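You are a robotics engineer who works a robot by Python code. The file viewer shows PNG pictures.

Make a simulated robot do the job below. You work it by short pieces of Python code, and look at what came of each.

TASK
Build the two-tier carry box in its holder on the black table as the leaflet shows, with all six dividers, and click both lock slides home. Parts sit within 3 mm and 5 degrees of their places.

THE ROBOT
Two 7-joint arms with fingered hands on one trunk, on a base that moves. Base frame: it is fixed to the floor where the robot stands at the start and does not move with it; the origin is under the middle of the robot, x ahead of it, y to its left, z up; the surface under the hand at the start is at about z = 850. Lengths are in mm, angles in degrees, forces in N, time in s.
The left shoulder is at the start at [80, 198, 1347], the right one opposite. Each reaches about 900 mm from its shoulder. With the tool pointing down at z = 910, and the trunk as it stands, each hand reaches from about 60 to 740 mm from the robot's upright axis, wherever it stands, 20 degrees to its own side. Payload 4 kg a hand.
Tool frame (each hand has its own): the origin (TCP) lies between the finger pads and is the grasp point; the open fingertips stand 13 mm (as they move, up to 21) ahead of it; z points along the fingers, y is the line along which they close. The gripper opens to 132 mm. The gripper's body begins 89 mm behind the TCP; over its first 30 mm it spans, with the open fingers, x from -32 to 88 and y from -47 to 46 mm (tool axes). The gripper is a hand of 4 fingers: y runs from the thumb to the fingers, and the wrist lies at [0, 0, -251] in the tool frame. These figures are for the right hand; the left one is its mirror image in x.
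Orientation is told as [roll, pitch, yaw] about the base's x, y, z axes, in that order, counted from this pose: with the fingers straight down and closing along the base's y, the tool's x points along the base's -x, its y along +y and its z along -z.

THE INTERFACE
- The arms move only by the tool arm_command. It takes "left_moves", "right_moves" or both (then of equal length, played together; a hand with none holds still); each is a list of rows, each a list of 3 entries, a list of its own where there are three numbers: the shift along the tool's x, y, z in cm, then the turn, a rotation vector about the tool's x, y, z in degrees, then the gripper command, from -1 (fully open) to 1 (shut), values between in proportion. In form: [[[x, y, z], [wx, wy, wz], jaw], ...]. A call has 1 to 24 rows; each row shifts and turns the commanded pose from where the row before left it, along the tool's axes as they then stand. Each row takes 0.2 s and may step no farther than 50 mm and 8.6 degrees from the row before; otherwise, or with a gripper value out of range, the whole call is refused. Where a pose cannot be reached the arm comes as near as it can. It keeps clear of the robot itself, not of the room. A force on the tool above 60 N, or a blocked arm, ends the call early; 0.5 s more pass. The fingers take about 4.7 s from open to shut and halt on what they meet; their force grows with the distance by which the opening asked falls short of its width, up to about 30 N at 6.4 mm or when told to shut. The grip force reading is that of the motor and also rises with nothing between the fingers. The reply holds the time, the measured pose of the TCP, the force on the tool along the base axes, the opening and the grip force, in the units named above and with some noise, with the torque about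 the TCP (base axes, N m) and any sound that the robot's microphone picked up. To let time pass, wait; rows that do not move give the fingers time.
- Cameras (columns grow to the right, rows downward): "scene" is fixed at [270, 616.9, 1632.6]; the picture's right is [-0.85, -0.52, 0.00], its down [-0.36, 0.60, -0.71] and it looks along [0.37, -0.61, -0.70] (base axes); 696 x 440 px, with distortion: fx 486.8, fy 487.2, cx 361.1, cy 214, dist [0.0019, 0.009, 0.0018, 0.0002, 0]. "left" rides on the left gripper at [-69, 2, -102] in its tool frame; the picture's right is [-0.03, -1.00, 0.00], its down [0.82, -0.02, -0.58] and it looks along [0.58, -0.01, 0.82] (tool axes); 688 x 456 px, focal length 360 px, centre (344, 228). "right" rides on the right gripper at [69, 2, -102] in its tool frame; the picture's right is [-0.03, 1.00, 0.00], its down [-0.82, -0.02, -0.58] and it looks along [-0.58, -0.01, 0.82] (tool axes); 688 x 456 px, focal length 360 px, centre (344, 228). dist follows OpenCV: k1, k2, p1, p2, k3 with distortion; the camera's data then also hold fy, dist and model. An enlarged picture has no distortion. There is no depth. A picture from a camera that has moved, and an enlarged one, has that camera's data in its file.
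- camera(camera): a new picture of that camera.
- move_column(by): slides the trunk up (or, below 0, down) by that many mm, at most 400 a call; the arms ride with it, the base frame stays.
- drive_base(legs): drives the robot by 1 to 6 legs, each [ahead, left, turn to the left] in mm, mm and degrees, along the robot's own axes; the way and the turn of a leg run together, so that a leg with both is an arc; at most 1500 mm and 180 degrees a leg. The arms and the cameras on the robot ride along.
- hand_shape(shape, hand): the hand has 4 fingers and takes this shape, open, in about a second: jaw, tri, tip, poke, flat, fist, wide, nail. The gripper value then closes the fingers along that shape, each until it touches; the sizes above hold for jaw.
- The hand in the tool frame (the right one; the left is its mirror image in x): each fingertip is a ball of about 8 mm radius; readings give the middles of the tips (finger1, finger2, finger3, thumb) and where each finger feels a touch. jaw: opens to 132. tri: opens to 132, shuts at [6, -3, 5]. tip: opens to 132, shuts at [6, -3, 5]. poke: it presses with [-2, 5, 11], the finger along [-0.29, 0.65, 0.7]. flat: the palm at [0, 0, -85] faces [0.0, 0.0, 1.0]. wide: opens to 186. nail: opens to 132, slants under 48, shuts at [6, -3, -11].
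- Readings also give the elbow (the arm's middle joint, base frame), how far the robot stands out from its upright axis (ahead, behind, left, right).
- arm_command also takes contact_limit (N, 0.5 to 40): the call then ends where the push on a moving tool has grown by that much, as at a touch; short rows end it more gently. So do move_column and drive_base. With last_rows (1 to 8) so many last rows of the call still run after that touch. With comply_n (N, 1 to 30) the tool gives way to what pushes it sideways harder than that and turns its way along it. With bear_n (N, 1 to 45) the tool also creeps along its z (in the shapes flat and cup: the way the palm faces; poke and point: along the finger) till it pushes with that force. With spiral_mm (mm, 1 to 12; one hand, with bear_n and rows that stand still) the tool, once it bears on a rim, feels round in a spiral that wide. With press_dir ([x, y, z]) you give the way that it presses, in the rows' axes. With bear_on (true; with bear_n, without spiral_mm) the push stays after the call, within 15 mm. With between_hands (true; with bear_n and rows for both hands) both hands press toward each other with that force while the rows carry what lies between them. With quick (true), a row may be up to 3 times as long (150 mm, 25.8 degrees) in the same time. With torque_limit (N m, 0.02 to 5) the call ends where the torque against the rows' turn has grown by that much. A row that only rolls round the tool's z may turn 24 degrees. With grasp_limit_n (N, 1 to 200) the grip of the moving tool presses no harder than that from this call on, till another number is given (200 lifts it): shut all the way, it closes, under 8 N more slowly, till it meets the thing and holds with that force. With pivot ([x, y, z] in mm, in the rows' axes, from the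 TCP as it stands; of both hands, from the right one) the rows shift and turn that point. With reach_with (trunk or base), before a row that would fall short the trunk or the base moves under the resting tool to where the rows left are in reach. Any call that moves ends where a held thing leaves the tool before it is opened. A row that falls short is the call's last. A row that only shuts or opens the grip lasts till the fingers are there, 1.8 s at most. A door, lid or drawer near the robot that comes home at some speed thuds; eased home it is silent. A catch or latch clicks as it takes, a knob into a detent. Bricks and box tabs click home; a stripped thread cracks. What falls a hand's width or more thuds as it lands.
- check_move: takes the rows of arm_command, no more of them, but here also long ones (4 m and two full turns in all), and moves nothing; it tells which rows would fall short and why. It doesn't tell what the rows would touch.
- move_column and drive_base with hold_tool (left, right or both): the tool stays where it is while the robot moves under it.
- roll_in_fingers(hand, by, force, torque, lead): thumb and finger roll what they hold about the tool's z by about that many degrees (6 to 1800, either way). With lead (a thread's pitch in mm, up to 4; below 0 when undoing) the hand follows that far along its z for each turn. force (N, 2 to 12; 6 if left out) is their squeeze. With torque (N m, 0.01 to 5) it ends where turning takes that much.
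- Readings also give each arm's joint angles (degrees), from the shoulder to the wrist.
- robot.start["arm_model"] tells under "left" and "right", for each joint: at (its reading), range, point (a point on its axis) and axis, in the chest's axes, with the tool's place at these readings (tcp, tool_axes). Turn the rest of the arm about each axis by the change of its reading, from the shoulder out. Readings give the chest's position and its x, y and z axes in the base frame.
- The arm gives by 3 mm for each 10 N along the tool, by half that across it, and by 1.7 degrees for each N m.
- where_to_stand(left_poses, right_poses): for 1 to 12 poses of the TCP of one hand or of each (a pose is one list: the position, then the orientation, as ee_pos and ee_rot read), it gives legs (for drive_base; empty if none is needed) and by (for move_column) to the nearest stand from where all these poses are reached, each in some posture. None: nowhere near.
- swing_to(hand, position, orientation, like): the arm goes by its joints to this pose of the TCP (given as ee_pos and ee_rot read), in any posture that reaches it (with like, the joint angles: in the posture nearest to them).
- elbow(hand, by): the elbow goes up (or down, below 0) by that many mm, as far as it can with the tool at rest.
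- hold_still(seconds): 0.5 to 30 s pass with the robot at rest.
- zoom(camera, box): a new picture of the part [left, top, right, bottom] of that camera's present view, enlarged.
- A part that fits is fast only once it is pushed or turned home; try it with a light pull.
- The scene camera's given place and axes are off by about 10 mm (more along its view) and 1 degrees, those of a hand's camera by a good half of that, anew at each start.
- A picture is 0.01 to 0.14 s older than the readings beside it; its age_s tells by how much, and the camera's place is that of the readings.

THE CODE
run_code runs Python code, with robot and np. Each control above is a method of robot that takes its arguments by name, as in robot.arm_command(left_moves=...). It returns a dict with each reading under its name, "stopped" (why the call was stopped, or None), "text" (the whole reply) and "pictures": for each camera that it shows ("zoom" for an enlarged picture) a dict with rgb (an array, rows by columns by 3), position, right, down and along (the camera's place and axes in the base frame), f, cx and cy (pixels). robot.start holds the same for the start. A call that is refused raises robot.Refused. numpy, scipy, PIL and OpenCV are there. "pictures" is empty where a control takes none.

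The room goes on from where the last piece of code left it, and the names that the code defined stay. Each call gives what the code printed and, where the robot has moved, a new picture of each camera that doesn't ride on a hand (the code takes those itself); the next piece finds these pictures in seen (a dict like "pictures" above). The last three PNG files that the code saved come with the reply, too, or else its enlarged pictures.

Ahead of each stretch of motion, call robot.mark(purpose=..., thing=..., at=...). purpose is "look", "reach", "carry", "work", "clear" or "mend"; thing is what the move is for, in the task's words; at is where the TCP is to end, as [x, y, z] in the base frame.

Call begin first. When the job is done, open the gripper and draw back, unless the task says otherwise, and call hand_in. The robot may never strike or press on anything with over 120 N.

Request:
begin()

```text
The code runs in /workdir/runs/start0.
time: 0.0
left_ee_pos: [458.4, 32.1, 986.4]
left_ee_rot: [0.0, 0.1, 0.0]
left_force: [0.6, -0.3, 0.0]
left_wrist_torque: [0.02, -0.01, 0.0]
left_opening: 132.1
left_finger_force: 0.1
left_shape: jaw
left_fingertips: [[-18.2, 74.2, 5.2], [18.1, 73.9, 4.5], [17.8, -73.9, 4.8], [-17.4, -73.7, 4.7]]
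left_joint angles: [-23.6, -13.3, 72.2, 59.0, 106.4, 163.3, -140.0]
left_elbow: [193.6, 149.1, 1128.4]
right_ee_pos: [395.9, -383.7, 985.8]
right_ee_rot: [0.1, 0.0, 0.0]
right_force: [-0.2, -0.7, 0.0]
right_wrist_torque: [0.03, -0.03, -0.01]
right_opening: 131.8
right_finger_force: 0.1
right_shape: jaw
right_fingertips: [[17.7, 74.0, 4.6], [-18.3, 74.5, 5.0], [-18.0, -73.4, 5.5], [17.5, -74.2, 5.0]]
right_joint angles: [30.6, -27.2, 80.8, 64.5, 105.8, 163.9, -14.8]
right_elbow: [147.2, -236.8, 1121.9]
trunk travel left (down, up): [-756.0, 84.0]
robot x, y, heading: [-2.0, 0.9, -0.1]
stands out: [553.0, 275.0, 286.0, 467.0]
chest position: [2.3, -0.7, 1346.1]
chest axes: [[1.0, 0.0, -0.0017], [0.0, 1.0, 0.0008], [0.0017, -0.0008, 1.0]]
at 0 s; pictures: scene
```

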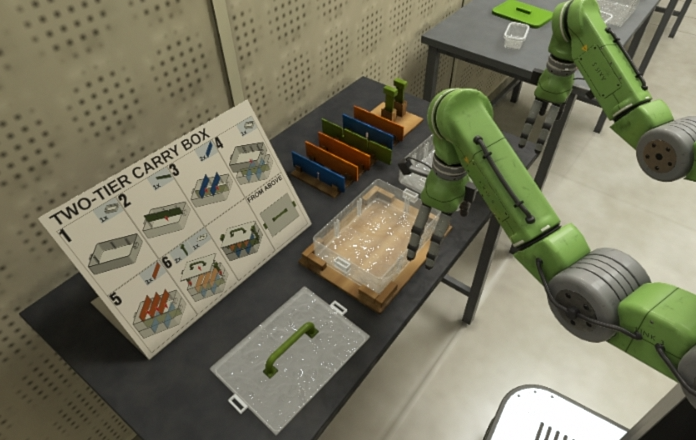

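```python
from PIL import Image
import json
def save(p,name):
    Image.fromarray(p['rgb']).save(name)
def Z(cam,box,name):
    r=robot.zoom(camera=cam,box=box)
    p=list(r['pictures'].values())[0]
    save(p,name); return p
print(robot.start.keys())
print({k:v for k,v in robot.start['pictures']['scene'].items() if k!='rgb'})
p1=Z('scene',[30,90,320,370],'a.png')
p2=Z('scene',[270,60,470,220],'b.png')
p3=Z('scene',[190,160,470,440],'c.png')
print(p1['rgb'].shape,{k:v for k,v in p1.items() if k!='rgb'})
print(robot.start['arm_model'])
```

```text
dict_keys(['stopped', 'text', 'time', 'left_ee_pos', 'left_ee_rot', 'left_force', 'left_wrist_torque', 'left_opening', 'left_finger_force', 'left_shape', 'left_fingertips', 'left_joint angles', 'left_elbow', 'right_ee_pos', 'right_ee_rot', 'right_force', 'right_wrist_torque', 'right_opening', 'right_finger_force', 'right_shape', 'right_fingertips', 'right_joint angles', 'right_elbow', 'trunk travel left (down, up)', 'robot x, y, heading', 'stands out', 'chest position', 'chest axes', 'pictures', 'arm_model'])
{'position': array([ 270. ,  616.9, 1632.6]), 'right': array([-0.8539, -0.5205,  0.    ]), 'down': array([-0.3646,  0.5983, -0.7135]), 'along': array([ 0.3713, -0.6093, -0.7006]), 'f': 486.8, 'cx': 361.1, 'cy': 214.0, 'fy': 487.2, 'dist': array([0.0019, 0.009 , 0.0018, 0.0002, 0.    ]), 'model': 'radial', 'age_s': 0.084}
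(441, 696, 3) {'position': array([ 270. ,  616.9, 1632.6]), 'right': array([-0.8539, -0.5205,  0.    ]), 'down': array([-0.3646,  0.5983, -0.7135]), 'along': array([ 0.3713, -0.6093, -0.7006]), 'f': 766.9, 'cx': 571.3, 'cy': 195.4, 'age_s': 0.084}
{'left': {'at': [-23.59, -13.27, 72.25, 58.97, 106.35, 163.28, -140.04], 'range': [[-107.0, 107.0], [-66.0, 124.0], [-26.0, 95.0], [2.0, 147.0], [-164.0, 164.0], [-164.0, 164.0], [-172.0, 172.0]], 'point': [[77.5, 198.7, 100.2], [77.7, 198.6, 0.1], [42.7, 213.9, -163.4], [191.7, 148.8, -218.8], [286.2, 107.6, -204.7], [454.0, 34.3, -107.1], [454.2, 34.3, -177.1]], 'axis': [[-0.0017, 0.0008, 1.0], [-0.4001, -0.9165, 0.0], [-0.4001, -0.9165, 0.0], [-0.4001, -0.9165, 0.0], [-0.8088, 0.3531, -0.4703], [-0.6651, 0.5564, 0.498], [-0.0025, 0.0008, 1.0]], 'slides': [False, False, False, False, False, False, False], 'tcp': [454.6, 34.1, -358.4], 'tool_axes': [[-1.0, -0.0001, -0.0025], [-0.0001, 1.0, -0.0008], [0.0025, -0.0008, -1.0]]}, 'right': {'at': [30.61, -27.24, 80.85, 64.5, 105.84, 163.88, -14.78], 'range': [[-107.0, 107.0], [-66.0, 124.0], [-26.0, 95.0], [2.0, 147.0], [-164.0, 164.0], [-164.0, 164.0], [-172.0, 172.0]], 'point': [[77.5, -196.4, 100.5], [77.7, -196.5, 0.4], [11.8, -157.4, -149.0], [146.7, -237.2, -219.4], [235.4, -289.7, -205.0], [392.7, -382.8, -106.9], [392.9, -382.9, -176.9]], 'axis': [[0.0017, -0.0008, -1.0], [-0.5092, -0.8607, -0.0002], [-0.5092, -0.8607, -0.0002], [-0.5092, -0.8607, -0.0002], [0.7584, -0.4488, 0.4727], [0.8387, -0.2214, -0.4976], [0.0028, -0.0009, -1.0]], 'slides': [False, False, False, False, False, False, False], 'tcp': [393.5, -383.0, -358.2], 'tool_axes': [[-1.0, 0.0002, -0.0028], [0.0002, 1.0, -0.0009], [0.0028, -0.0009, -1.0]]}}
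at 0 s; pictures: a.png, b.png, c.png
```

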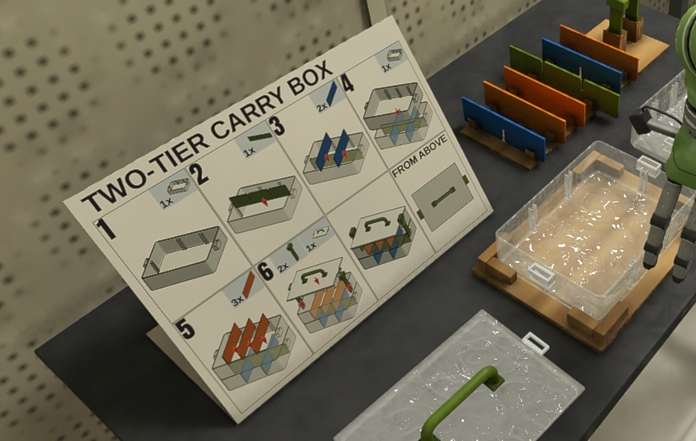

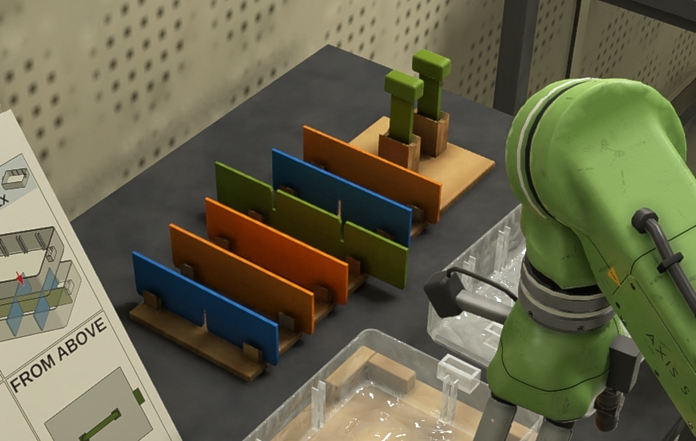

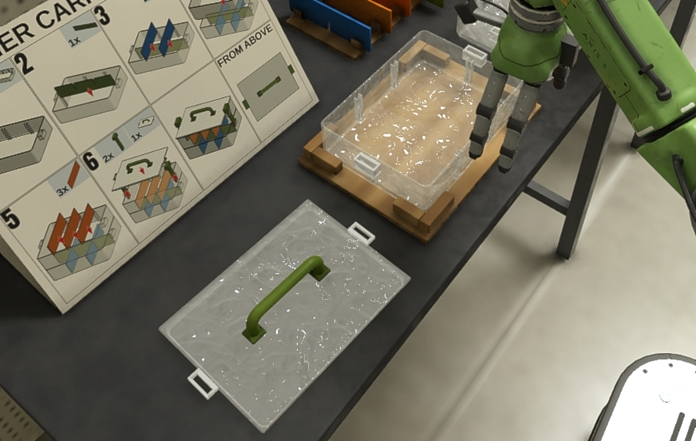

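```python
p1=Z('scene',[55,165,200,285],'a.png')
p2=Z('scene',[165,110,295,220],'b.png')
p3=Z('scene',[105,230,240,345],'c.png')
```

```text
at 0 s; pictures: a.png, b.png, c.png
```

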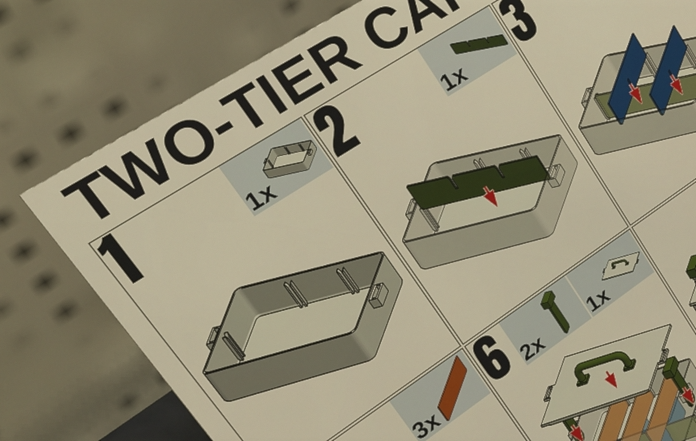

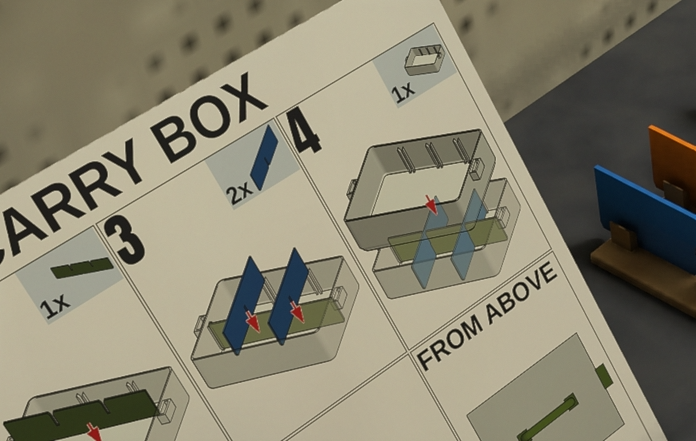

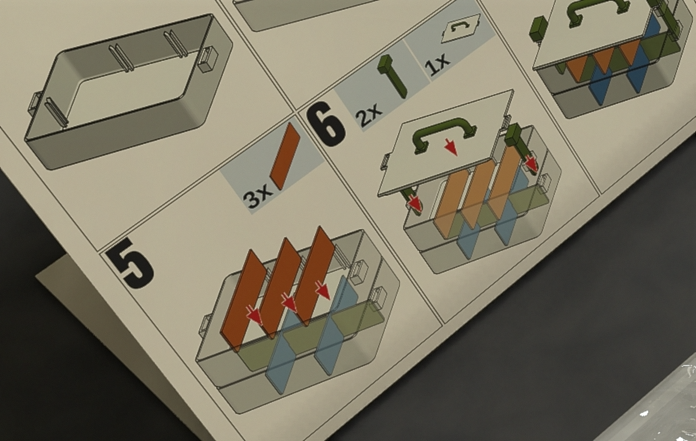

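```python
p1=Z('scene',[205,175,315,275],'a.png')
def C(cam,name):
    r=robot.camera(camera=cam)
    p=r['pictures'][cam]
    save(p,name); return p
pl=C('left','b.png'); pr=C('right','c.png')
for p in (pl,pr): print({k:v for k,v in p.items() if k!='rgb'})
```

```text
{'position': array([ 527. ,   33.5, 1089.6]), 'right': array([ 0.0245, -0.9997, -0.0024]), 'down': array([-0.8155, -0.0214,  0.5784]), 'along': array([-0.5783, -0.0122, -0.8157]), 'f': 360.0, 'cx': 344.0, 'cy': 228.0, 'age_s': 0.036}
{'position': array([ 327.3, -383.9, 1088. ]), 'right': array([0.0246, 0.9997, 0.0025]), 'down': array([ 0.8159, -0.0215,  0.5779]), 'along': array([ 0.5778, -0.0121, -0.8162]), 'f': 360.0, 'cx': 344.0, 'cy': 228.0, 'age_s': 0.021}
at 0 s; pictures: a.png, b.png, c.png
```

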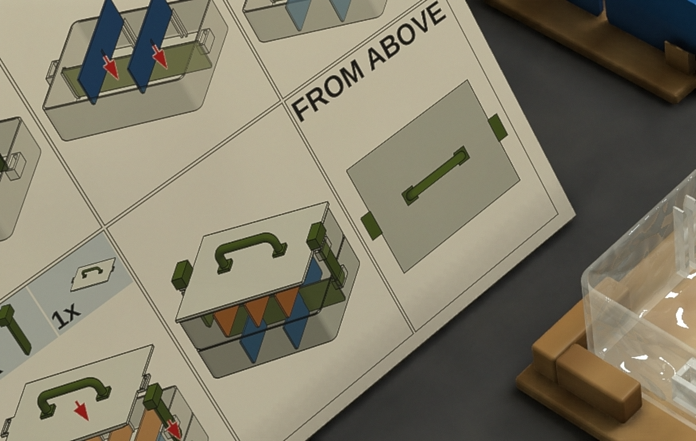

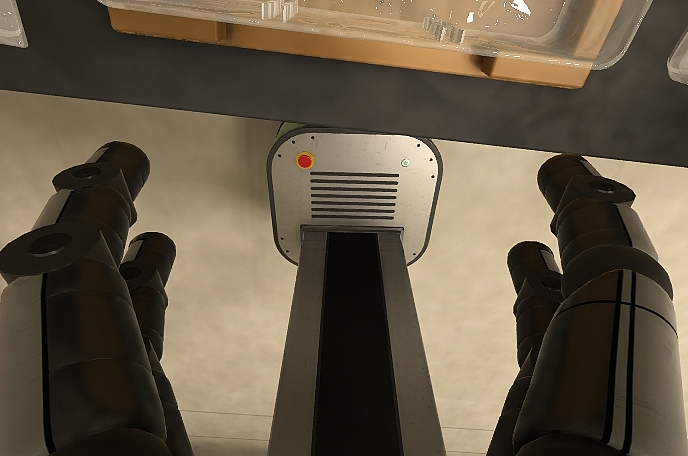

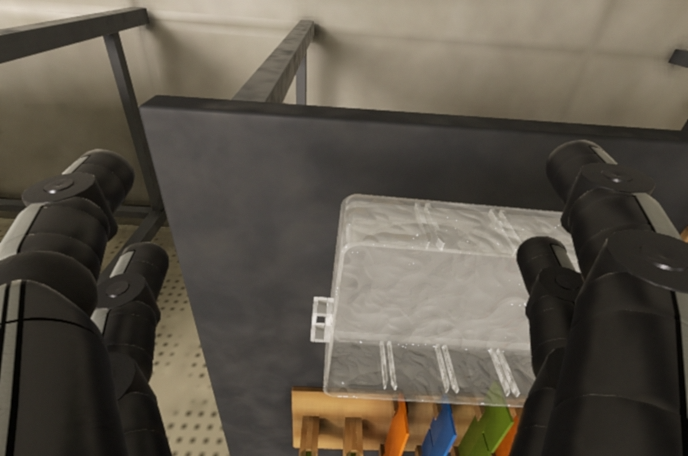

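```python
import cv2
from scipy.spatial.transform import Rotation as Rot
np.set_printoptions(precision=1,suppress=True)
def ray(p,u,v):
    f=p['f']; fy=p.get('fy',f)
    x=(u-p['cx'])/f; y=(v-p['cy'])/fy
    if 'dist' in p:
        K=np.array([[f,0,p['cx']],[0,fy,p['cy']],[0,0,1]])
        x,y=cv2.undistortPoints(np.array([[[u,v]]],float),K,np.array(p['dist']))[0,0]
    d=np.array(p['right'])*x+np.array(p['down'])*y+np.array(p['along'])
    return np.array(p['position'],float),d/np.linalg.norm(d)
def onz(p,u,v,z):
    o,d=ray(p,u,v); return o+d*(z-o[2])/d[2]
def proj(p,X):
    X=np.atleast_2d(X)-p['position']
    z=X@p['along']
    return np.stack([p['cx']+p['f']*(X@p['right'])/z,p['cy']+p.get('fy',p['f'])*(X@p['down'])/z],-1)
def tri(obs):
    A=np.zeros((3,3));b=np.zeros(3)
    rs=[ray(*o) for o in obs]
    for o,d in rs:
        M=np.eye(3)-np.outer(d,d);A+=M;b+=M@o
    X=np.linalg.solve(A,b)
    return X,[float(np.linalg.norm(np.cross(X-o,d))) for o,d in rs]
S0=robot.start['pictures']['scene']
L0,R0=pl,pr
sA=Z('scene',[280,95,410,200],'a.png')
sB=Z('scene',[295,170,455,315],'b.png')
sC=Z('scene',[350,70,460,150],'c.png')
print(sA['rgb'].shape,sA['f'],sB['f'],sC['f'])
```

```text
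(441, 696, 3) 2041.4 1480.9 2677.3
at 0 s; pictures: a.png, b.png, c.png
```

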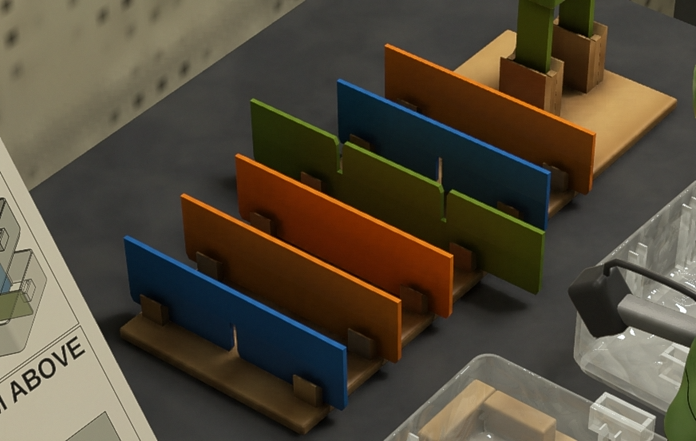

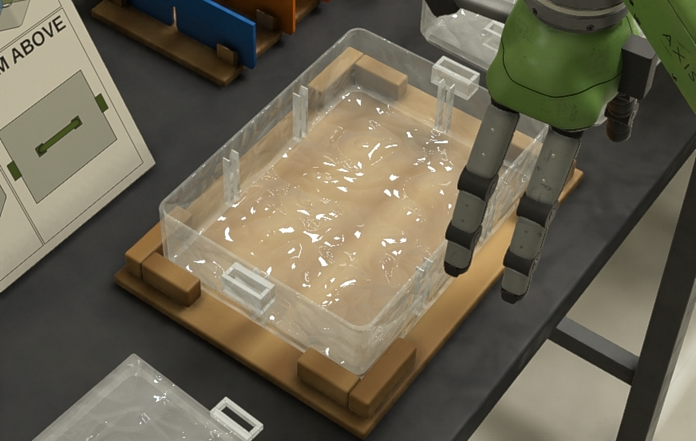

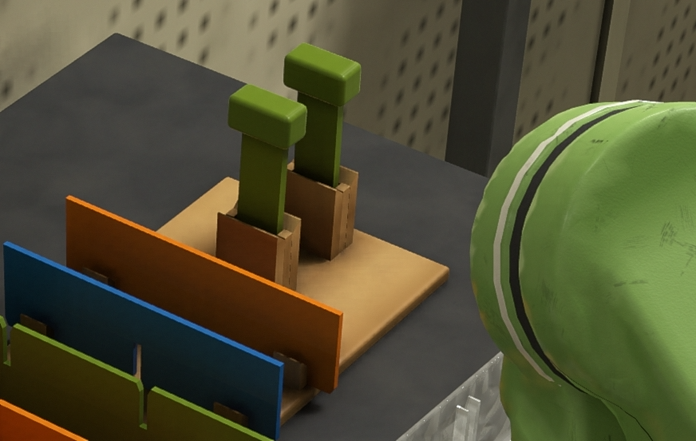

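```python
def vert(p,uvb,uvt,zb):
    B=onz(p,*uvb,zb); o,d=ray(p,*uvt)
    t=((B-o)[:2]@d[:2])/(d[:2]@d[:2]); T=o+t*d
    return B,T
print('table corner',onz(sC,118,32,850), onz(S0,20,314,850))
print('table edge R0',onz(R0,141,107,850),onz(R0,680,141,850), onz(R0,228,455,850))
print('table edge L0',onz(L0,0,90,850),onz(L0,687,166,850))
print('edge scene',onz(sB,695,100,850),onz(sB,460,440,850))
print('holder base corners',[onz(sB,*uv,858) for uv in [(113,277),(364,432),(583,172)]])
print('holder L0',[onz(L0,*uv,858) for uv in [(111,30),(586,86)]])
for z in (910,920,930):
    print(z,'tub rim',[onz(sB,*uv,z) for uv in [(157,207),(357,25),(363,333)]],'loops',onz(sB,248,280,z),onz(sB,455,71,z))
print('blue1',vert(sA,(346,408),(347,349),860),vert(sA,(131,300),(125,237),860))
print('or1',vert(sA,(400,360),(401,300),860))
print('green',vert(sA,(540,293),(544,231),860))
print('or3',vert(sA,(590,192),(595,134),860))
for nm,a,b in [('b1',(125,237),(346,348)),('o1',(182,195),(400,299)),('o2',(237,154),(452,256)),('g',(251,99),(544,231)),('b2',(338,80),(549,171)),('o3',(386,45),(594,133))]:
    A=onz(sA,*a,915);B=onz(sA,*b,915);print(nm,A,B,(A+B)/2,np.linalg.norm(A-B),np.degrees(np.arctan2(*(A-B)[[1,0]])))
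print('lid',[onz(S0,*uv,855) for uv in [(306,287),(368,338),(278,435),(210,369)]])
rz=Z('right',[290,180,600,456],'a.png')
sD=Z('scene',[200,275,380,440],'b.png')
lz=Z('left',[220,0,500,130],'c.png')
```

```text
table corner [1010.5 -611.2  850. ] [1096.4  502.   850. ]
table edge R0 [ 395.4 -517.6  850. ] [ 428.  -152.7  850. ] [ 897.5 -566.8  850. ]
table edge L0 [460.1 253.7 850. ] [ 418.8 -217.4  850. ]
edge scene [ 447.4 -252.   850. ] [461.  118.8 850. ]
holder base corners [array([720.1, 130. , 858. ]), array([512.5, 149.6, 858. ]), array([ 487.6, -127.9,  858. ])]
holder L0 [array([497.2, 165.8, 858. ]), array([ 473.8, -116.2,  858. ])]
910 tub rim [array([701.1,  98.9, 910. ]), array([ 680.8, -131.5,  910. ]), array([532.4, 118.9, 910. ])] loops [615.4 120.2 910. ] [ 594.1 -123.8  910. ]
920 tub rim [array([695.1, 106.1, 920. ]), array([ 675.1, -121.1,  920. ]), array([528.7, 125.8, 920. ])] loops [610.6 127.1 920. ] [ 589.6 -113.6  920. ]
930 tub rim [array([689.2, 113.3, 930. ]), array([ 669.4, -110.7,  930. ]), array([525.1, 132.7, 930. ])] loops [605.9 134.  930. ] [ 585.1 -103.3  930. ]
blue1 (array([751.4, -97.4, 860. ]), array([750.1, -98.2, 903.6])) (array([ 913.9, -111.7,  860. ]), array([ 913.1, -112.4,  906.9]))
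or1 (array([ 747.2, -148.7,  860. ]), array([ 746.5, -149.1,  904.5]))
green (array([ 707.7, -245.3,  860. ]), array([ 707.3, -245.4,  906.4]))
or3 (array([ 730. , -351.7,  860. ]), array([ 729.5, -351.9,  904.1]))
b1 [ 905.9 -104.3  915. ] [743.5 -87.5 915. ] [824.7 -95.9 915. ] 163.3183543938996 -5.906997970777346
o1 [ 901.9 -154.5  915. ] [ 740.6 -138.6  915. ] [ 821.2 -146.5  915. ] 162.09479173050627 -5.628247048143739
o2 [ 898.1 -205.8  915. ] [ 735.7 -187.2  915. ] [ 816.9 -196.5  915. ] 163.49525217989554 -6.527874500201062
g [ 924.7 -259.2  915. ] [ 702.1 -235.2  915. ] [ 813.4 -247.2  915. ] 223.85332704897283 -6.156842774075879
b2 [ 889.8 -305.6  915. ] [ 728.2 -288.8  915. ] [ 809.  -297.2  915. ] 162.52131288385223 -5.951612455582042
o3 [ 885.5 -356.2  915. ] [ 723.7 -338.1  915. ] [ 804.6 -347.2  915. ] 162.79611957005454 -6.39362056374567
lid [array([668.1, 173.1, 855. ]), array([505. , 207.2, 855. ]), array([537.5, 426.8, 855. ]), array([706.4, 400.3, 855. ])]
at 0 s; pictures: a.png, b.png, c.png
```

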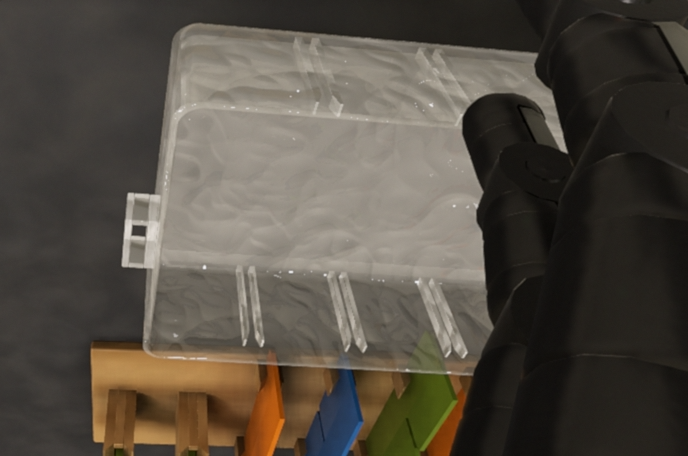

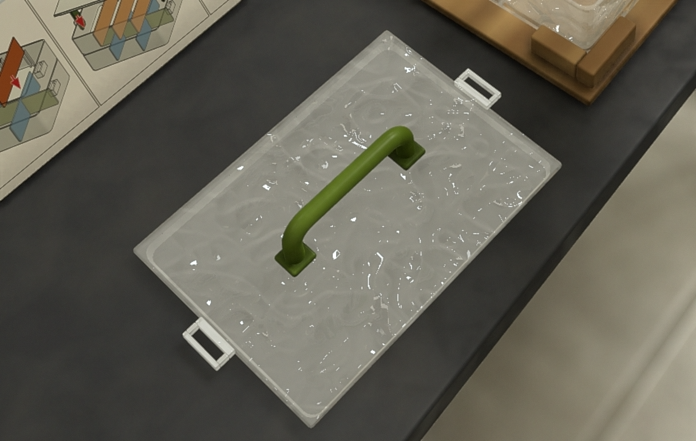

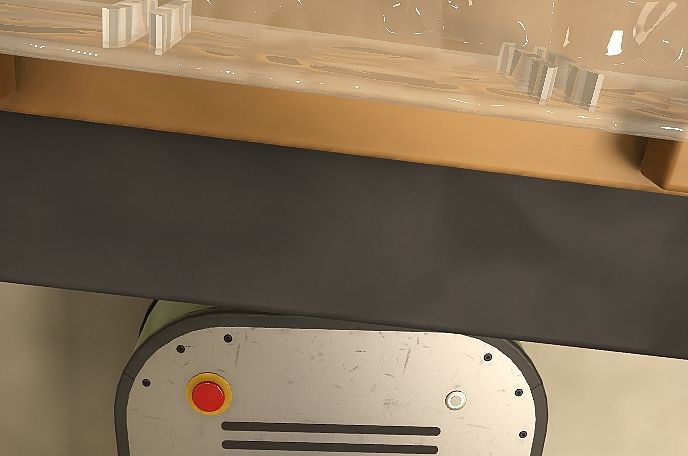

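```python
np.set_printoptions(precision=3,suppress=True)
P=[];A=[]
for i in range(8):
    r=robot.camera(camera='right'); p=r['pictures']['right']; P.append(p['position']);A.append(np.r_[p['right'],p['along']])
print(r.keys()); print(r['text'])
print(np.mean(P,0),np.std(P,0),np.std(A,0)*57.3)
w=robot.where_to_stand(right_poses=[[[800,-235,900],[0,0,-5]],[[800,-235,1000],[0,0,-5]],[[812,-85,900],[0,0,-5]],[[812,-85,1000],[0,0,-5]],[[785,-450,950],[0,0,-5]],[[785,-450,1100],[0,0,-5]],[[590,20,900],[0,0,85]],[[600,145,1100],[0,0,-5]],[[600,145,980],[0,0,-5]],[[560,-290,880],[0,0,85]]],left_poses=[[[595,315,885],[0,0,85]],[[590,20,1040],[0,0,85]]])
print(w)
print('base front', [onz(L0,355,129,z) for z in (200,250,300)], onz(L0,266,165,250),onz(L0,443,175,250))
print('legs',onz(S0,468,322,0))
```

```text
dict_keys(['stopped', 'text', 'taken', 'pictures'])
taken
[ 327.3 -383.9 1088. ] [0. 0. 0.] [0. 0. 0. 0. 0. 0.]
Traceback (most recent call last):
  File "code6", line 8, in <module>
    w=robot.where_to_stand(right_poses=[[[800,-235,900],[0,0,-5]],[[800,-235,1000],[0,0,-5]],[[812,-85,900],[0,0,-5]],[[812,-85,1000],[0,0,-5]],[[785,-450,950],[0,0,-5]],[[785,-450,1100],[0,0,-5]],[[590,20,900],[0,0,85]],[[600,145,1100],[0,0,-5]],[[600,145,980],[0,0,-5]],[[560,-290,880],[0,0,85]]],left_poses=[[[595,315,885],[0,0,85]],[[590,20,1040],[0,0,85]]])
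Refused: a pose must be a list of 6 entries
at 0 s; pictures: none, as the robot has not moved
```

```python
np.set_printoptions(precision=1,suppress=True)
RP=[[800,-235,900,0,0,-5],[800,-235,1000,0,0,-5],[812,-85,900,0,0,-5],[812,-85,1000,0,0,-5],[785,-450,950,0,0,-5],[785,-450,1100,0,0,-5],[590,20,900,0,0,85],[600,145,1100,0,0,-5],[600,145,980,0,0,-5],[560,-290,880,0,0,85]]
w=robot.where_to_stand(right_poses=RP,left_poses=[[595,315,885,0,0,85],[590,20,1040,0,0,85]])
print(w)
print('base front', [onz(L0,355,129,z) for z in (200,250,300)], onz(L0,266,165,250),onz(L0,443,175,250))
print('legs',onz(S0,468,322,0))
AM=robot.start['arm_model']
def fk(hand,q,full=False):
    m=AM[hand]; R=np.eye(3); t=np.zeros(3); pts=[]
    for i in range(7):
        a=np.array(m['axis'][i]);a/=np.linalg.norm(a); p=np.array(m['point'][i])
        pts.append(R@p+t)
        Ri=Rot.from_rotvec(a*np.radians(q[i]-m['at'][i])).as_matrix()
        t=R@(p-Ri@p)+t; R=R@Ri
    P=R@np.array(m['tcp'])+t; T=R@np.array(m['tool_axes']).T
    return (P,T,pts) if full else (P,T)
R_DOWN=np.diag([-1.,1,-1])
def rpy2R(rpy): return Rot.from_euler('xyz',rpy,degrees=True).as_matrix()@R_DOWN
def R2rpy(R): return Rot.from_matrix(R@R_DOWN).as_euler('xyz',degrees=True)
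from scipy.optimize import least_squares
def ik(hand,pos,rpy,base=(0,0,0),cz=1346,q0=None):
    m=AM[hand]; Rb=Rot.from_euler('z',base[2],degrees=True).as_matrix()
    p=Rb.T@(np.array(pos,float)-[base[0],base[1],cz]); R=Rb.T@rpy2R(rpy)
    lo,hi=np.array(m['range']).T
    q0=np.clip(np.array(m['at'] if q0 is None else q0,float),lo+.01,hi-.01)
    def f(q):
        P,T=fk(hand,q); return np.r_[P-p,300*Rot.from_matrix(T@R.T).as_rotvec(),0.003*(q-q0)]
    s=least_squares(f,q0,bounds=(lo,hi)); return s.x,np.linalg.norm(s.fun[:6])
for base,cz in [((170,-60,-5),1346),((190,-80,-5),1346),((170,-60,-5),1280)]:
    print(base,cz)
    for p in RP: print('  ',p,*ik('right',p[:3],p[3:],base,cz))
    for p in [[595,315,885,0,0,85],[590,20,1040,0,0,85]]: print('  L',p,*ik('left',p[:3],p[3:],base,cz))
```

```text
{'stopped': None, 'text': 'legs: None\nby: None', 'legs': None, 'by': None, 'pictures': {}}
base front [array([204.6,  -0.1, 200. ]), array([222.7,   1.8, 250. ]), array([240.8,   3.6, 300. ])] [123.1 224.2 250. ] [ 106.5 -231.   250. ]
legs [ 466.6 -507.2    0. ]
(170, -60, -5) 1346
   [800, -235, 900, 0, 0, -5] [ -7.8  36.5  23.   36.  140.5 117.6  58.2] 0.0008616337962605256
   [800, -235, 1000, 0, 0, -5] [ -7.8  37.1  30.8  41.6 125.1 141.3  42.8] 0.000659177118861345
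   [812, -85, 900, 0, 0, -5] [-22.   57.2   4.   25.1 147.2 104.5  79.1] 0.00260372546929833
   [812, -85, 1000, 0, 0, -5] [-22.   52.   17.7  32.9 133.8 128.9  65.7] 0.0011981951778430302
   [785, -450, 950, 0, 0, -5] [ 13.7  41.3  24.2  34.5 136.5 124.5  32.8] 0.0008535893948695787
   [785, -450, 1100, 0, 0, -5] [ 13.7  48.2  33.6  34.8 110.5 158.8   6.8] 0.0006652914531642089
   [590, 20, 900, 0, 0, 85] [-43.2  -0.1  51.7  54.2 130.2 134.3  -6.7] 0.0002483090239272584
   [600, 145, 1100, 0, 0, -5] [-52.8  34.5  54.   29.6 105.8 164.   68.5] 0.00044641825109075975
   [600, 145, 980, 0, 0, -5] [-52.8  31.7  29.5  50.1 122.5 144.9  85.2] 0.0006943558909235873
   [560, -290, 880, 0, 0, 85] [ -0.2 -34.5  67.5  72.  131.1 132.9 -48.6] 0.0001355914107154654
  L [595, 315, 885, 0, 0, 85] [ 34.2 -14.1  46.5  78.4 122.8 144.1 -91.3] 0.0003399685669260653
  L [590, 20, 1040, 0, 0, 85] [-13.9 -38.4  95.   63.8 105.7 164.  -60.5] 20.159179857811676
(190, -80, -5) 1346
   [800, -235, 900, 0, 0, -5] [-10.   29.6  28.2  40.6 138.  122.1  57.9] 0.0006740180985556536
   [800, -235, 1000, 0, 0, -5] [ -9.9  31.3  34.9  46.1 120.5 147.3  40.4] 0.0005531942322050017
   [812, -85, 900, 0, 0, -5] [-24.4  48.4  12.3  29.8 144.4 110.3  78.7] 0.0014981243060313044
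   [812, -85, 1000, 0, 0, -5] [-24.4  46.6  22.3  36.7 130.6 133.7  64.9] 0.0009587986221732331
   [785, -450, 950, 0, 0, -5] [ 12.4  31.9  31.9  40.2 132.3 131.1  29.9] 0.0006021602433699918
   [785, -450, 1100, 0, 0, -5] [ 12.4  38.2  47.9  31.9 105.7 164.    3.3] 0.0004408263617756954
   [590, 20, 900, 0, 0, 85] [-46.7  -0.6  51.6  55.  129.9 134.8  -3.5] 0.00025416906573891464
   [600, 145, 1100, 0, 0, -5] [-55.7  35.3  52.8  30.1 105.8 164.   71.5] 0.0004572407182113475
   [600, 145, 980, 0, 0, -5] [-55.7  32.4  28.9  49.8 122.9 144.3  88.5] 0.000712742543459431
   [560, -290, 880, 0, 0, 85] [ -3.6 -39.   67.4  76.9 130.8 133.4 -45.6] 0.00015541806745568586
  L [595, 315, 885, 0, 0, 85] [ 38.4 -15.8  47.5  79.2 122.7 144.2 -95.5] 0.0003321547523754802
  L [590, 20, 1040, 0, 0, 85] [-11.6 -46.7  95.   72.7 105.7 164.  -62.7] 24.118286372008612
(170, -60, -5) 1280
   [800, -235, 900, 0, 0, -5] [ -7.8  36.   28.8  40.2 131.  133.   48.7] 0.0006957210013740153
   [800, -235, 1000, 0, 0, -5] [ -7.8  41.2  33.3  42.6 109.2 160.3  26.9] 0.0006257672698998183
   [812, -85, 900, 0, 0, -5] [-22.   51.9  15.   31.1 138.4 121.3  70.3] 0.0013547656213513195
   [812, -85, 1000, 0, 0, -5] [-22.   55.3  20.2  35.  123.6 143.3  55.5] 0.001101966567503334
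   [785, -450, 950, 0, 0, -5] [ 13.7  42.6  29.1  36.6 126.7 139.1  23. ] 0.0007273299844258703
   [785, -450, 1100, 0, 0, -5] [ 13.7  54.6  42.3  21.1 105.7 164.    2. ] 0.0006120447926403111
   [590, 20, 900, 0, 0, 85] [-43.2  -0.4  61.3  52.6 118.2 150.1 -18.7] 0.00018462362135921812
   [600, 145, 1100, 0, 0, -5] [-52.8  42.5  64.2  11.3 105.8 164.   68.5] 0.0005087694394574646
   [600, 145, 980, 0, 0, -5] [-52.8  33.8  36.9  47.3 105.8 164.   68.5] 0.0005620857343560188
   [560, -290, 880, 0, 0, 85] [ -0.2 -39.3  81.9  69.1 121.4 146.1 -58.4] 9.109387849165262e-05
  L [595, 315, 885, 0, 0, 85] [  34.1  -17.7   61.7   74.   105.6  164.  -108.5] 0.00016657725405857537
  L [590, 20, 1040, 0, 0, 85] [-13.9 -39.3  95.   71.  105.7 164.  -60.5] 68.41375355747466
at 0 s; pictures: scene
```

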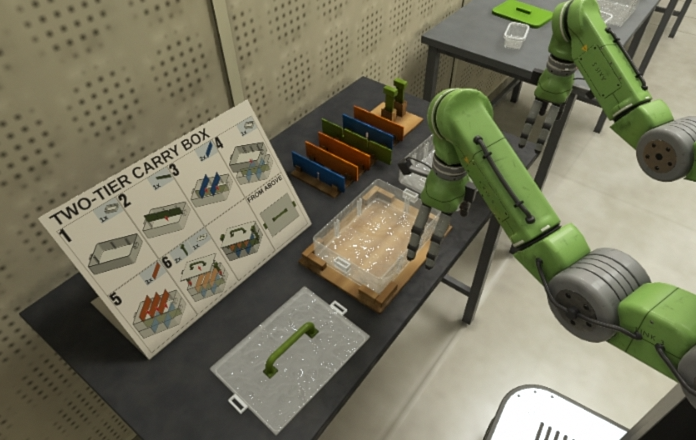

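```python
RP=[[800,-235,895,0,0,-5],[812,-85,895,0,0,-5],[785,-450,945,0,0,-5],[785,-450,1040,0,0,-5],[590,20,895,0,0,85],[590,20,990,0,0,85],[600,145,1090,0,0,-5],[580,-105,1090,0,0,-5],[600,145,980,0,0,-5],[560,-290,880,0,0,85],[560,-290,990,0,0,85],[590,-35,1050,0,0,-5]]
LP=[[595,315,885,0,0,85],[595,315,1030,0,0,85],[590,20,1040,0,0,85]]
for base,cz in [((170,-60,-5),1400),((150,-60,-5),1380),((150,-80,-5),1346),((170,-60,0),1390),((170,-30,-5),1400),((170,-100,-5),1390),((170,-100,0),1390),((190,-80,0),1420)]:
    print(base,cz,np.array([ik('right',p[:3],p[3:],base,cz)[1] for p in RP]),np.array([ik('left',p[:3],p[3:],base,cz)[1] for p in LP]))
print(robot.where_to_stand(right_poses=RP,left_poses=LP)['text'])
print(robot.where_to_stand(right_poses=RP)['text'])
print(robot.where_to_stand(right_poses=RP[:6])['text'])
print(robot.where_to_stand(right_poses=RP[:6]+RP[8:],left_poses=LP)['text'])
```

```text
(170, -60, -5) 1400 [0.  9.6 0.  0.  0.  0.  0.  4.4 0.  0.  0.  0. ] [0. 0. 0.]
(150, -60, -5) 1380 [ 0.  17.8  0.   0.   0.   0.   0.  10.5  0.   0.   0.   0. ] [0. 0. 0.]
(150, -80, -5) 1346 [ 0.  13.4  0.   0.   0.   0.   0.  29.6  0.   0.   0.   0. ] [ 0.   0.  16.8]
(170, -60, 0) 1390 [ 0.   0.   0.   0.   0.   0.   0.  18.6  0.   0.   0.   0. ] [0. 0. 0.]
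(170, -30, -5) 1400 [0.  3.7 0.  0.  0.  0.  0.  8.8 0.  0.  0.  0. ] [0. 0. 0.]
(170, -100, -5) 1390 [ 0.  16.   0.   0.   0.   0.   0.   3.4  0.   0.   0.   0. ] [0. 0. 0.]
(170, -100, 0) 1390 [ 0.   2.5  0.   0.   0.   0.   0.  11.8  0.   0.   0.   0. ] [0. 0. 0.]
(190, -80, 0) 1420 [0. 0. 0. 0. 0. 0. 0. 0. 0. 0. 0. 0.] [0. 0. 0.]
legs: None
by: None
legs: None
by: None
legs: [[375.0, 0.0, 0.0]]
by: 0.0
legs: None
by: None
at 0 s; pictures: scene
```

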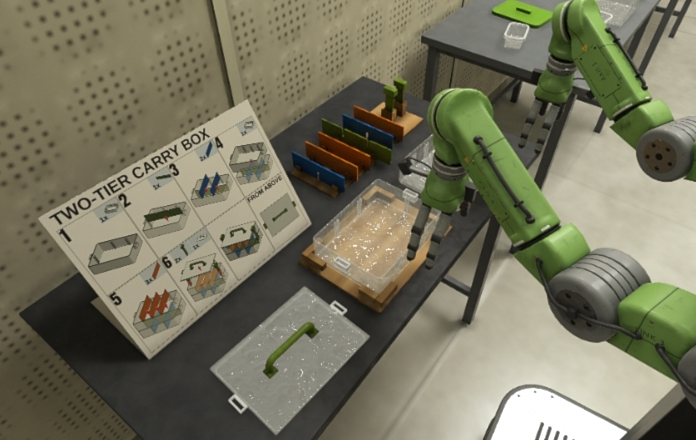

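```python
ST={'r':robot.start}
def pose(h,r=None):
    r=r or ST['r']; return np.array(r[h+'_ee_pos'],float),rpy2R(r[h+'_ee_rot'])
def rows_from(P,R,poses,jaws):
    rows=[]
    for (P2,R2),j in zip(poses,jaws):
        rows.append([[float(v) for v in R.T@(P2-P)/10],[float(v) for v in Rot.from_matrix(R.T@R2).as_rotvec(degrees=True)],float(j)]); P,R=P2,R2
    return rows
def chk(h,p,off):
    P,R=pose(h); T=np.array(p[:3],float)-off
    return robot.check_move(**{h+'_moves':rows_from(P,R,[(T,rpy2R(p[3:]))],[-1])})['text']
for off in [(190,-70,30),(190,-80,74)]:
    print(off)
    for p in RP: print(p,chk('right',p,np.array(off)))
    for p in LP: print('L',p,chk('left',p,np.array(off)))
```

```text
(base frame): [[325.0, 78.0, 956.0], [328.0, 114.0, 956.0], [475.0, 101.0, 956.0], [472.0, 65.0, 956.0]]
[600, 145, 1090, 0, 0, -5] right hand would fall short: row 1 (row 1: the arm would meet the robot's body; short by 501.0 mm and 4.0 degrees; another posture of the arm reaches the last pose; with reach_with the robot looks for a place from which the rows are in reach)
right fingertips at the last pose, as now bent (base frame): [[398.0, 290.0, 1055.0], [434.0, 287.0, 1055.0], [421.0, 140.0, 1056.0], [386.0, 143.0, 1056.0]]
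[580, -105, 1090, 0, 0, -5] right hand would fall short: row 1 (row 1: the arm would meet the robot's body; short by 270.0 mm and 4.0 degrees; the last pose is in reach with the trunk moved by 50.0 mm; with reach_with the robot looks for a place from which the rows are in reach)
right fingertips at the last pose, as now bent (base frame): [[378.0, 40.0, 1056.0], [414.0, 37.0, 1056.0], [401.0, -110.0, 1056.0], [365.0, -107.0, 1056.0]]
[600, 145, 980, 0, 0, -5] right hand would fall short: row 1 (row 1: the arm would meet the robot's body; short by 475.0 mm and 4.0 degrees; the last pose is in reach with the trunk moved by -100.0 mm; with reach_with the robot looks for a place from which the rows are in reach)
right fingertips at the last pose, as now bent (base frame): [[399.0, 290.0, 945.0], [434.0, 287.0, 945.0], [421.0, 139.0, 946.0], [386.0, 143.0, 946.0]]
[560, -290, 880, 0, 0, 85] every row is in reach
right fingertips at the last pose, as now bent (base frame): [[295.0, -232.0, 846.0], [298.0, -196.0, 846.0], [445.0, -209.0, 846.0], [442.0, -245.0, 846.0]]
[560, -290, 990, 0, 0, 85] right hand would fall short: row 1 (row 1: the arm would meet the robot's body; short by 83.0 mm and 42.0 degrees; another posture of the arm reaches the last pose; with reach_with the robot looks for a place from which the rows are in reach)
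right fingertips at the last pose, as now bent (base frame): [[295.0, -232.0, 956.0], [298.0, -196.0, 956.0], [445.0, -209.0, 956.0], [442.0, -244.0, 956.0]]
[590, -35, 1050, 0, 0, -5] right hand would fall short: row 1 (row 1: the arm would meet the robot's body; short by 316.0 mm and 3.0 degrees; no clear posture reaches the last pose from here; it does with the base -141.0 mm ahead and 141.0 to the left; it does with the tool turned by [23.0, 19.0, 0.0] degrees about the base axes; with reach_with the robot looks for a place from which the rows are in reach)
right fingertips at the last pose, as now bent (base frame): [[388.0, 110.0, 1016.0], [424.0, 107.0, 1016.0], [411.0, -40.0, 1016.0], [376.0, -37.0, 1016.0]]
L [595, 315, 885, 0, 0, 85] every row is in reach
left fingertips at the last pose, as now bent (base frame): [[332.0, 411.0, 851.0], [328.0, 375.0, 851.0], [476.0, 362.0, 851.0], [479.0, 398.0, 851.0]]
L [595, 315, 1030, 0, 0, 85] every row is in reach
left fingertips at the last pose, as now bent (base frame): [[331.0, 411.0, 996.0], [328.0, 375.0, 996.0], [476.0, 362.0, 996.0], [479.0, 398.0, 996.0]]
L [590, 20, 1040, 0, 0, 85] every row is in reach
left fingertips at the last pose, as now bent (base frame): [[326.0, 116.0, 1006.0], [323.0, 80.0, 1006.0], [471.0, 67.0, 1006.0], [474.0, 103.0, 1006.0]]
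(190, -80, 74)
[800, -235, 895, 0, 0, -5] every row is in reach
right fingertips at the last pose, as now bent (base frame): [[599.0, -80.0, 817.0], [634.0, -83.0, 817.0], [621.0, -231.0, 817.0], [586.0, -228.0, 817.0]]
[812, -85, 895, 0, 0, -5] every row is in reach
right fingertips at the last pose, as now bent (base frame): [[611.0, 70.0, 817.0], [646.0, 67.0, 817.0], [633.0, -81.0, 817.0], [598.0, -78.0, 817.0]]
[785, -450, 945, 0, 0, -5] every row is in reach
right fingertips at the last pose, as now bent (base frame): [[583.0, -295.0, 867.0], [619.0, -298.0, 867.0], [606.0, -446.0, 868.0], [571.0, -442.0, 868.0]]
[785, -450, 1040, 0, 0, -5] every row is in reach
right fingertips at the last pose, as now bent (base frame): [[583.0, -295.0, 962.0], [619.0, -298.0, 962.0], [606.0, -445.0, 963.0], [570.0, -442.0, 963.0]]
[590, 20, 895, 0, 0, 85] right hand would fall short: row 1 (row 1: the arm would meet the other arm; short by 138.0 mm and 22.0 degrees; no clear posture reaches the last pose from here; it does with the base 71.0 mm ahead and 71.0 to the left; it does with the tool turned by [-11.0, -10.0, 0.0] degrees about the base axes; with reach_with the robot looks for a place from which the rows are in reach)
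right fingertips at the last pose, as now bent (base frame): [[325.0, 88.0, 817.0], [328.0, 124.0, 817.0], [475.0, 111.0, 817.0], [472.0, 75.0, 817.0]]
[590, 20, 990, 0, 0, 85] right hand would fall short: row 1 (row 1: the arm would meet the other arm; short by 135.0 mm and 23.0 degrees; no clear posture reaches the last pose from here; it does with the base 0.0 mm ahead and -100.0 to the left and the trunk moved by -150.0; with reach_with the robot looks for a place from which the rows are in reach)
right fingertips at the last pose, as now bent (base frame): [[325.0, 88.0, 912.0], [328.0, 124.0, 912.0], [475.0, 111.0, 912.0], [472.0, 75.0, 912.0]]
[600, 145, 1090, 0, 0, -5] right hand would fall short: row 1 (row 1: the arm would meet the robot's body; short by 498.0 mm and 4.0 degrees; the last pose is in reach with the trunk moved by -50.0 mm; with reach_with the robot looks for a place from which the rows are in reach)
right fingertips at the last pose, as now bent (base frame): [[398.0, 300.0, 1011.0], [434.0, 297.0, 1011.0], [421.0, 150.0, 1011.0], [386.0, 153.0, 1011.0]]
[580, -105, 1090, 0, 0, -5] right hand would fall short: row 1 (row 1: the arm would meet the robot's body; short by 261.0 mm and 4.0 degrees; another posture of the arm reaches the last pose; with reach_with the robot looks for a place from which the rows are in reach)
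right fingertips at the last pose, as now bent (base frame): [[378.0, 50.0, 1012.0], [414.0, 47.0, 1012.0], [401.0, -100.0, 1012.0], [366.0, -97.0, 1012.0]]
[600, 145, 980, 0, 0, -5] right hand would fall short: row 1 (row 1: the arm would meet the other arm; short by 264.0 mm and 2.0 degrees; the last pose is in reach with the trunk moved by -150.0 mm; with reach_with the robot looks for a place from which the rows are in reach)
right fingertips at the last pose, as now bent (base frame): [[399.0, 300.0, 901.0], [434.0, 297.0, 901.0], [421.0, 149.0, 901.0], [386.0, 153.0, 901.0]]
[560, -290, 880, 0, 0, 85] every row is in reach
right fingertips at the last pose, as now bent (base frame): [[295.0, -222.0, 802.0], [298.0, -186.0, 802.0], [445.0, -199.0, 802.0], [442.0, -235.0, 802.0]]
[560, -290, 990, 0, 0, 85] every row is in reach
right fingertips at the last pose, as now bent (base frame): [[295.0, -222.0, 912.0], [298.0, -186.0, 912.0], [445.0, -199.0, 912.0], [442.0, -235.0, 912.0]]
[590, -35, 1050, 0, 0, -5] right hand would fall short: row 1 (row 1: the arm would meet the robot's body; short by 308.0 mm and 3.0 degrees; no clear posture reaches the last pose from here; it does with the base 71.0 mm ahead and 71.0 to the left; it does with the tool turned by [23.0, 19.0, 0.0] degrees about the base axes; with reach_with the robot looks for a place from which the rows are in reach)
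right fingertips at the last pose, as now bent (base frame): [[388.0, 120.0, 972.0], [424.0, 117.0, 972.0], [411.0, -30.0, 972.0], [376.0, -27.0, 972.0]]
L [595, 315, 885, 0, 0, 85] every row is in reach
left fingertips at the last pose, as now bent (base frame): [[332.0, 421.0, 807.0], [329.0, 385.0, 807.0], [476.0, 372.0, 807.0], [479.0, 408.0, 807.0]]
L [595, 315, 1030, 0, 0, 85] every row is in reach
left fingertips at the last pose, as now bent (base frame): [[331.0, 421.0, 952.0], [328.0, 385.0, 952.0], [476.0, 372.0, 952.0], [479.0, 408.0, 952.0]]
L [590, 20, 1040, 0, 0, 85] every row is in reach
left fingertips at the last pose, as now bent (base frame): [[326.0, 126.0, 962.0], [323.0, 90.0, 962.0], [471.0, 77.0, 962.0], [474.0, 113.0, 962.0]]
at 0 s; pictures: scene
```

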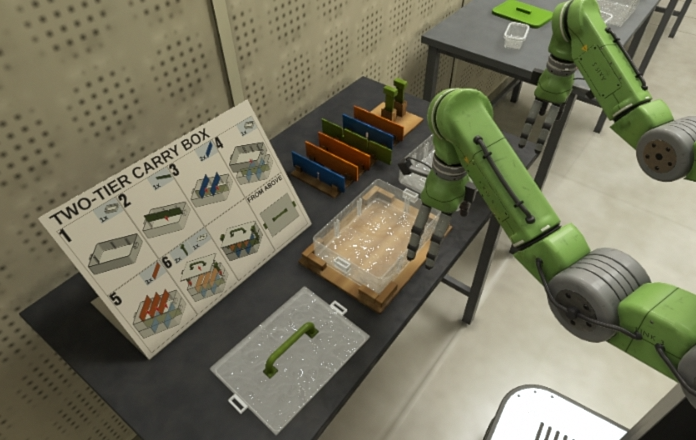

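```python
def chk2(plist,base,dz,left=[560,360,1000,0,0,85],via=True):
    Rb=Rot.from_euler('z',base[2],degrees=True).as_matrix(); off=np.array([base[0],base[1],dz])
    cv=lambda p:(Rb.T@(np.array(p[:3],float)-off),Rb.T@rpy2R(p[3:]))
    rp=([(np.array([560,-330,960.]),rpy2R([0,0,0]))] if via else [])+[cv(p) for p in plist]
    lp=[cv(left)]*len(rp)
    t=robot.check_move(right_moves=rows_from(*pose('right'),rp,[-1]*len(rp)),left_moves=rows_from(*pose('left'),lp,[-1]*len(rp)))['text']
    return ' | '.join(l for l in t.split('\n') if 'fingertips' not in l)[:230]
RP=[[800,-235,895,0,0,-5],[812,-85,895,0,0,-5],[812,-85,1040,0,0,-5],[785,-450,945,0,0,-5],[785,-450,1040,0,0,-5],[590,20,895,0,0,85],[590,20,990,0,0,85],[590,20,990,0,0,-95],[600,145,1090,0,0,-5],[580,-105,1090,0,0,-5],[600,145,980,0,0,-5],[560,-290,880,0,0,85],[560,-290,970,0,0,85],[590,-35,1040,0,0,-5],[595,75,1040,0,0,-5]]
for base,dz in [((160,0,0),30),((160,0,0),70)]:
    print(base,dz)
    for p in RP: print(p,chk2([p],base,dz))
```

```text
(160, 0, 0) 30
[800, -235, 895, 0, 0, -5] every row is in reach
[812, -85, 895, 0, 0, -5] every row is in reach
[812, -85, 1040, 0, 0, -5] every row is in reach
[785, -450, 945, 0, 0, -5] every row is in reach
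[785, -450, 1040, 0, 0, -5] every row is in reach
[590, 20, 895, 0, 0, 85] every row is in reach
[590, 20, 990, 0, 0, 85] every row is in reach
[590, 20, 990, 0, 0, -95] every row is in reach
[600, 145, 1090, 0, 0, -5] every row is in reach
[580, -105, 1090, 0, 0, -5] right hand would fall short: row 2 (row 2: joint 3, 6 at its end (1 is at the shoulder); short by 84.0 mm and 2.0 degrees; the last pose is in reach with the trunk moved by 50.0 mm; with reach_with the robot looks for a place from
[600, 145, 980, 0, 0, -5] every row is in reach
[560, -290, 880, 0, 0, 85] every row is in reach
[560, -290, 970, 0, 0, 85] every row is in reach
[590, -35, 1040, 0, 0, -5] every row is in reach
[595, 75, 1040, 0, 0, -5] every row is in reach
(160, 0, 0) 70
[800, -235, 895, 0, 0, -5] every row is in reach
[812, -85, 895, 0, 0, -5] every row is in reach
[812, -85, 1040, 0, 0, -5] every row is in reach
[785, -450, 945, 0, 0, -5] every row is in reach
[785, -450, 1040, 0, 0, -5] every row is in reach
[590, 20, 895, 0, 0, 85] every row is in reach
[590, 20, 990, 0, 0, 85] every row is in reach
[590, 20, 990, 0, 0, -95] every row is in reach
[600, 145, 1090, 0, 0, -5] every row is in reach
[580, -105, 1090, 0, 0, -5] right hand would fall short: row 2 (row 2: joint 3, 6 at its end (1 is at the shoulder); short by 12.0 mm and 0.0 degrees; the last pose is in reach with the trunk moved by 50.0 mm; with reach_with the robot looks for a place from
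[600, 145, 980, 0, 0, -5] every row is in reach
[560, -290, 880, 0, 0, 85] every row is in reach
[560, -290, 970, 0, 0, 85] every row is in reach
[590, -35, 1040, 0, 0, -5] every row is in reach
[595, 75, 1040, 0, 0, -5] every row is in reach
at 0 s; pictures: scene
```

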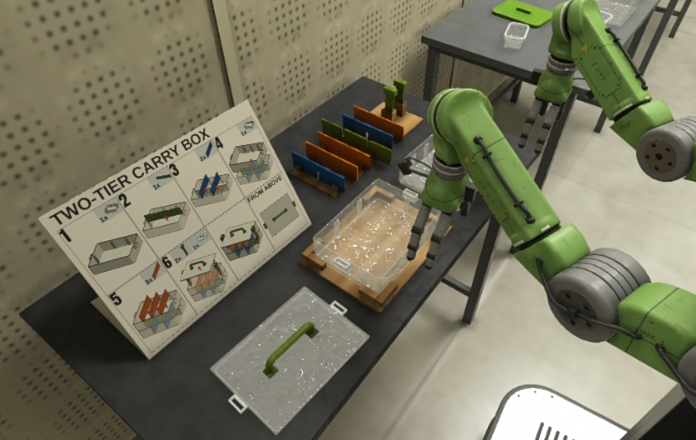

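```python
LOG=[]
def upd(r,show=('right',)):
    ST['r']=r; LOG.append(r)
    print('t',r.get('time'),'stopped:',r['stopped'])
    for h in show:
        print(' ',h,r[h+'_ee_pos'],r[h+'_ee_rot'],'F',r[h+'_force'],'T',r[h+'_wrist_torque'],'open',r[h+'_opening'],'ff',r[h+'_finger_force'])
    known={'stopped','text','time','pictures','trunk travel left (down, up)','robot x, y, heading','stands out','chest position','chest axes'}|{h+'_'+k for h in('left','right') for k in('ee_pos','ee_rot','force','wrist_torque','opening','finger_force','shape','fingertips','joint angles','elbow')}
    for k in r:
        if k not in known: print('  *',k,r[k])
    return r
PIC={'L0':L0,'R0':R0}
def snap(cam,key,fn=None):
    PIC[key]=robot.camera(camera=cam)['pictures'][cam]
    if fn: save(PIC[key],fn)
    return PIC[key]
def zm(cam,box,key,fn=None):
    PIC[key]=list(robot.zoom(camera=cam,box=[int(round(b)) for b in box])['pictures'].values())[0]
    if fn: save(PIC[key],fn)
    return PIC[key]
robot.mark(purpose='reach',thing='long green divider',at=[556,-384,1046])
upd(robot.move_column(by=60),('left','right'))
snap('left','L1');snap('right','R1')
r=upd(robot.drive_base(legs=[[160,0,0]]),('left','right'))
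print(r['text'])
snap('left','L2','a.png');snap('right','R2','b.png')
```

```text
t 1.3 stopped: None
  left [458.0, 33.1, 1047.1] [0.1, 0.1, 0.0] F [1.0, 0.2, 0.3] T [-0.01, 0.01, -0.02] open 132.1 ff 0.0
  right [397.3, -384.6, 1046.2] [0.2, 0.1, 0.0] F [-0.1, -0.4, 0.0] T [-0.01, 0.0, 0.02] open 131.8 ff 0.1
t 2.7 stopped: None
  left [621.7, 33.9, 1044.8] [0.1, 0.3, 0.1] F [0.9, 0.2, -0.3] T [-0.01, 0.04, -0.01] open 132.1 ff 0.0
  right [562.2, -384.6, 1045.4] [0.1, 0.3, 0.1] F [0.2, -0.6, 0.0] T [-0.01, 0.03, 0.02] open 131.8 ff 0.1
time: 2.7
left_ee_pos: [621.7, 33.9, 1044.8]
left_ee_rot: [0.1, 0.3, 0.1]
left_force: [0.9, 0.2, -0.3]
left_wrist_torque: [-0.01, 0.04, -0.01]
left_opening: 132.1
left_finger_force: 0.0
left_shape: jaw
left_fingertips: [[-18.2, 74.2, 5.2], [18.1, 73.9, 4.5], [17.8, -73.9, 4.8], [-17.4, -73.7, 4.7]]
left_joint angles: [-23.8, -14.7, 74.7, 57.8, 106.6, 163.0, -139.6]
left_elbow: [349.9, 147.1, 1188.2]
right_ee_pos: [562.2, -384.6, 1045.4]
right_ee_rot: [0.1, 0.3, 0.1]
right_force: [0.2, -0.6, 0.0]
right_wrist_torque: [-0.01, 0.03, 0.02]
right_opening: 131.8
right_finger_force: 0.1
right_shape: jaw
right_fingertips: [[17.7, 74.0, 4.6], [-18.3, 74.5, 5.0], [-18.0, -73.4, 5.5], [17.5, -74.2, 5.0]]
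right_joint angles: [30.9, -28.6, 82.9, 63.8, 106.2, 163.6, -14.7]
right_elbow: [307.9, -236.2, 1186.1]
trunk travel left (down, up): [-813.0, 27.0]
robot x, y, heading: [164.4, -1.4, 0.3]
stands out: [556.0, 275.0, 287.0, 467.0]
chest position: [171.5, -0.1, 1403.9]
chest axes: [[1.0, 0.0014, -0.0071], [-0.0014, 1.0, 0.0007], [0.0071, -0.0007, 1.0]]
at 3 s; pictures: scene, a.png, b.png
```

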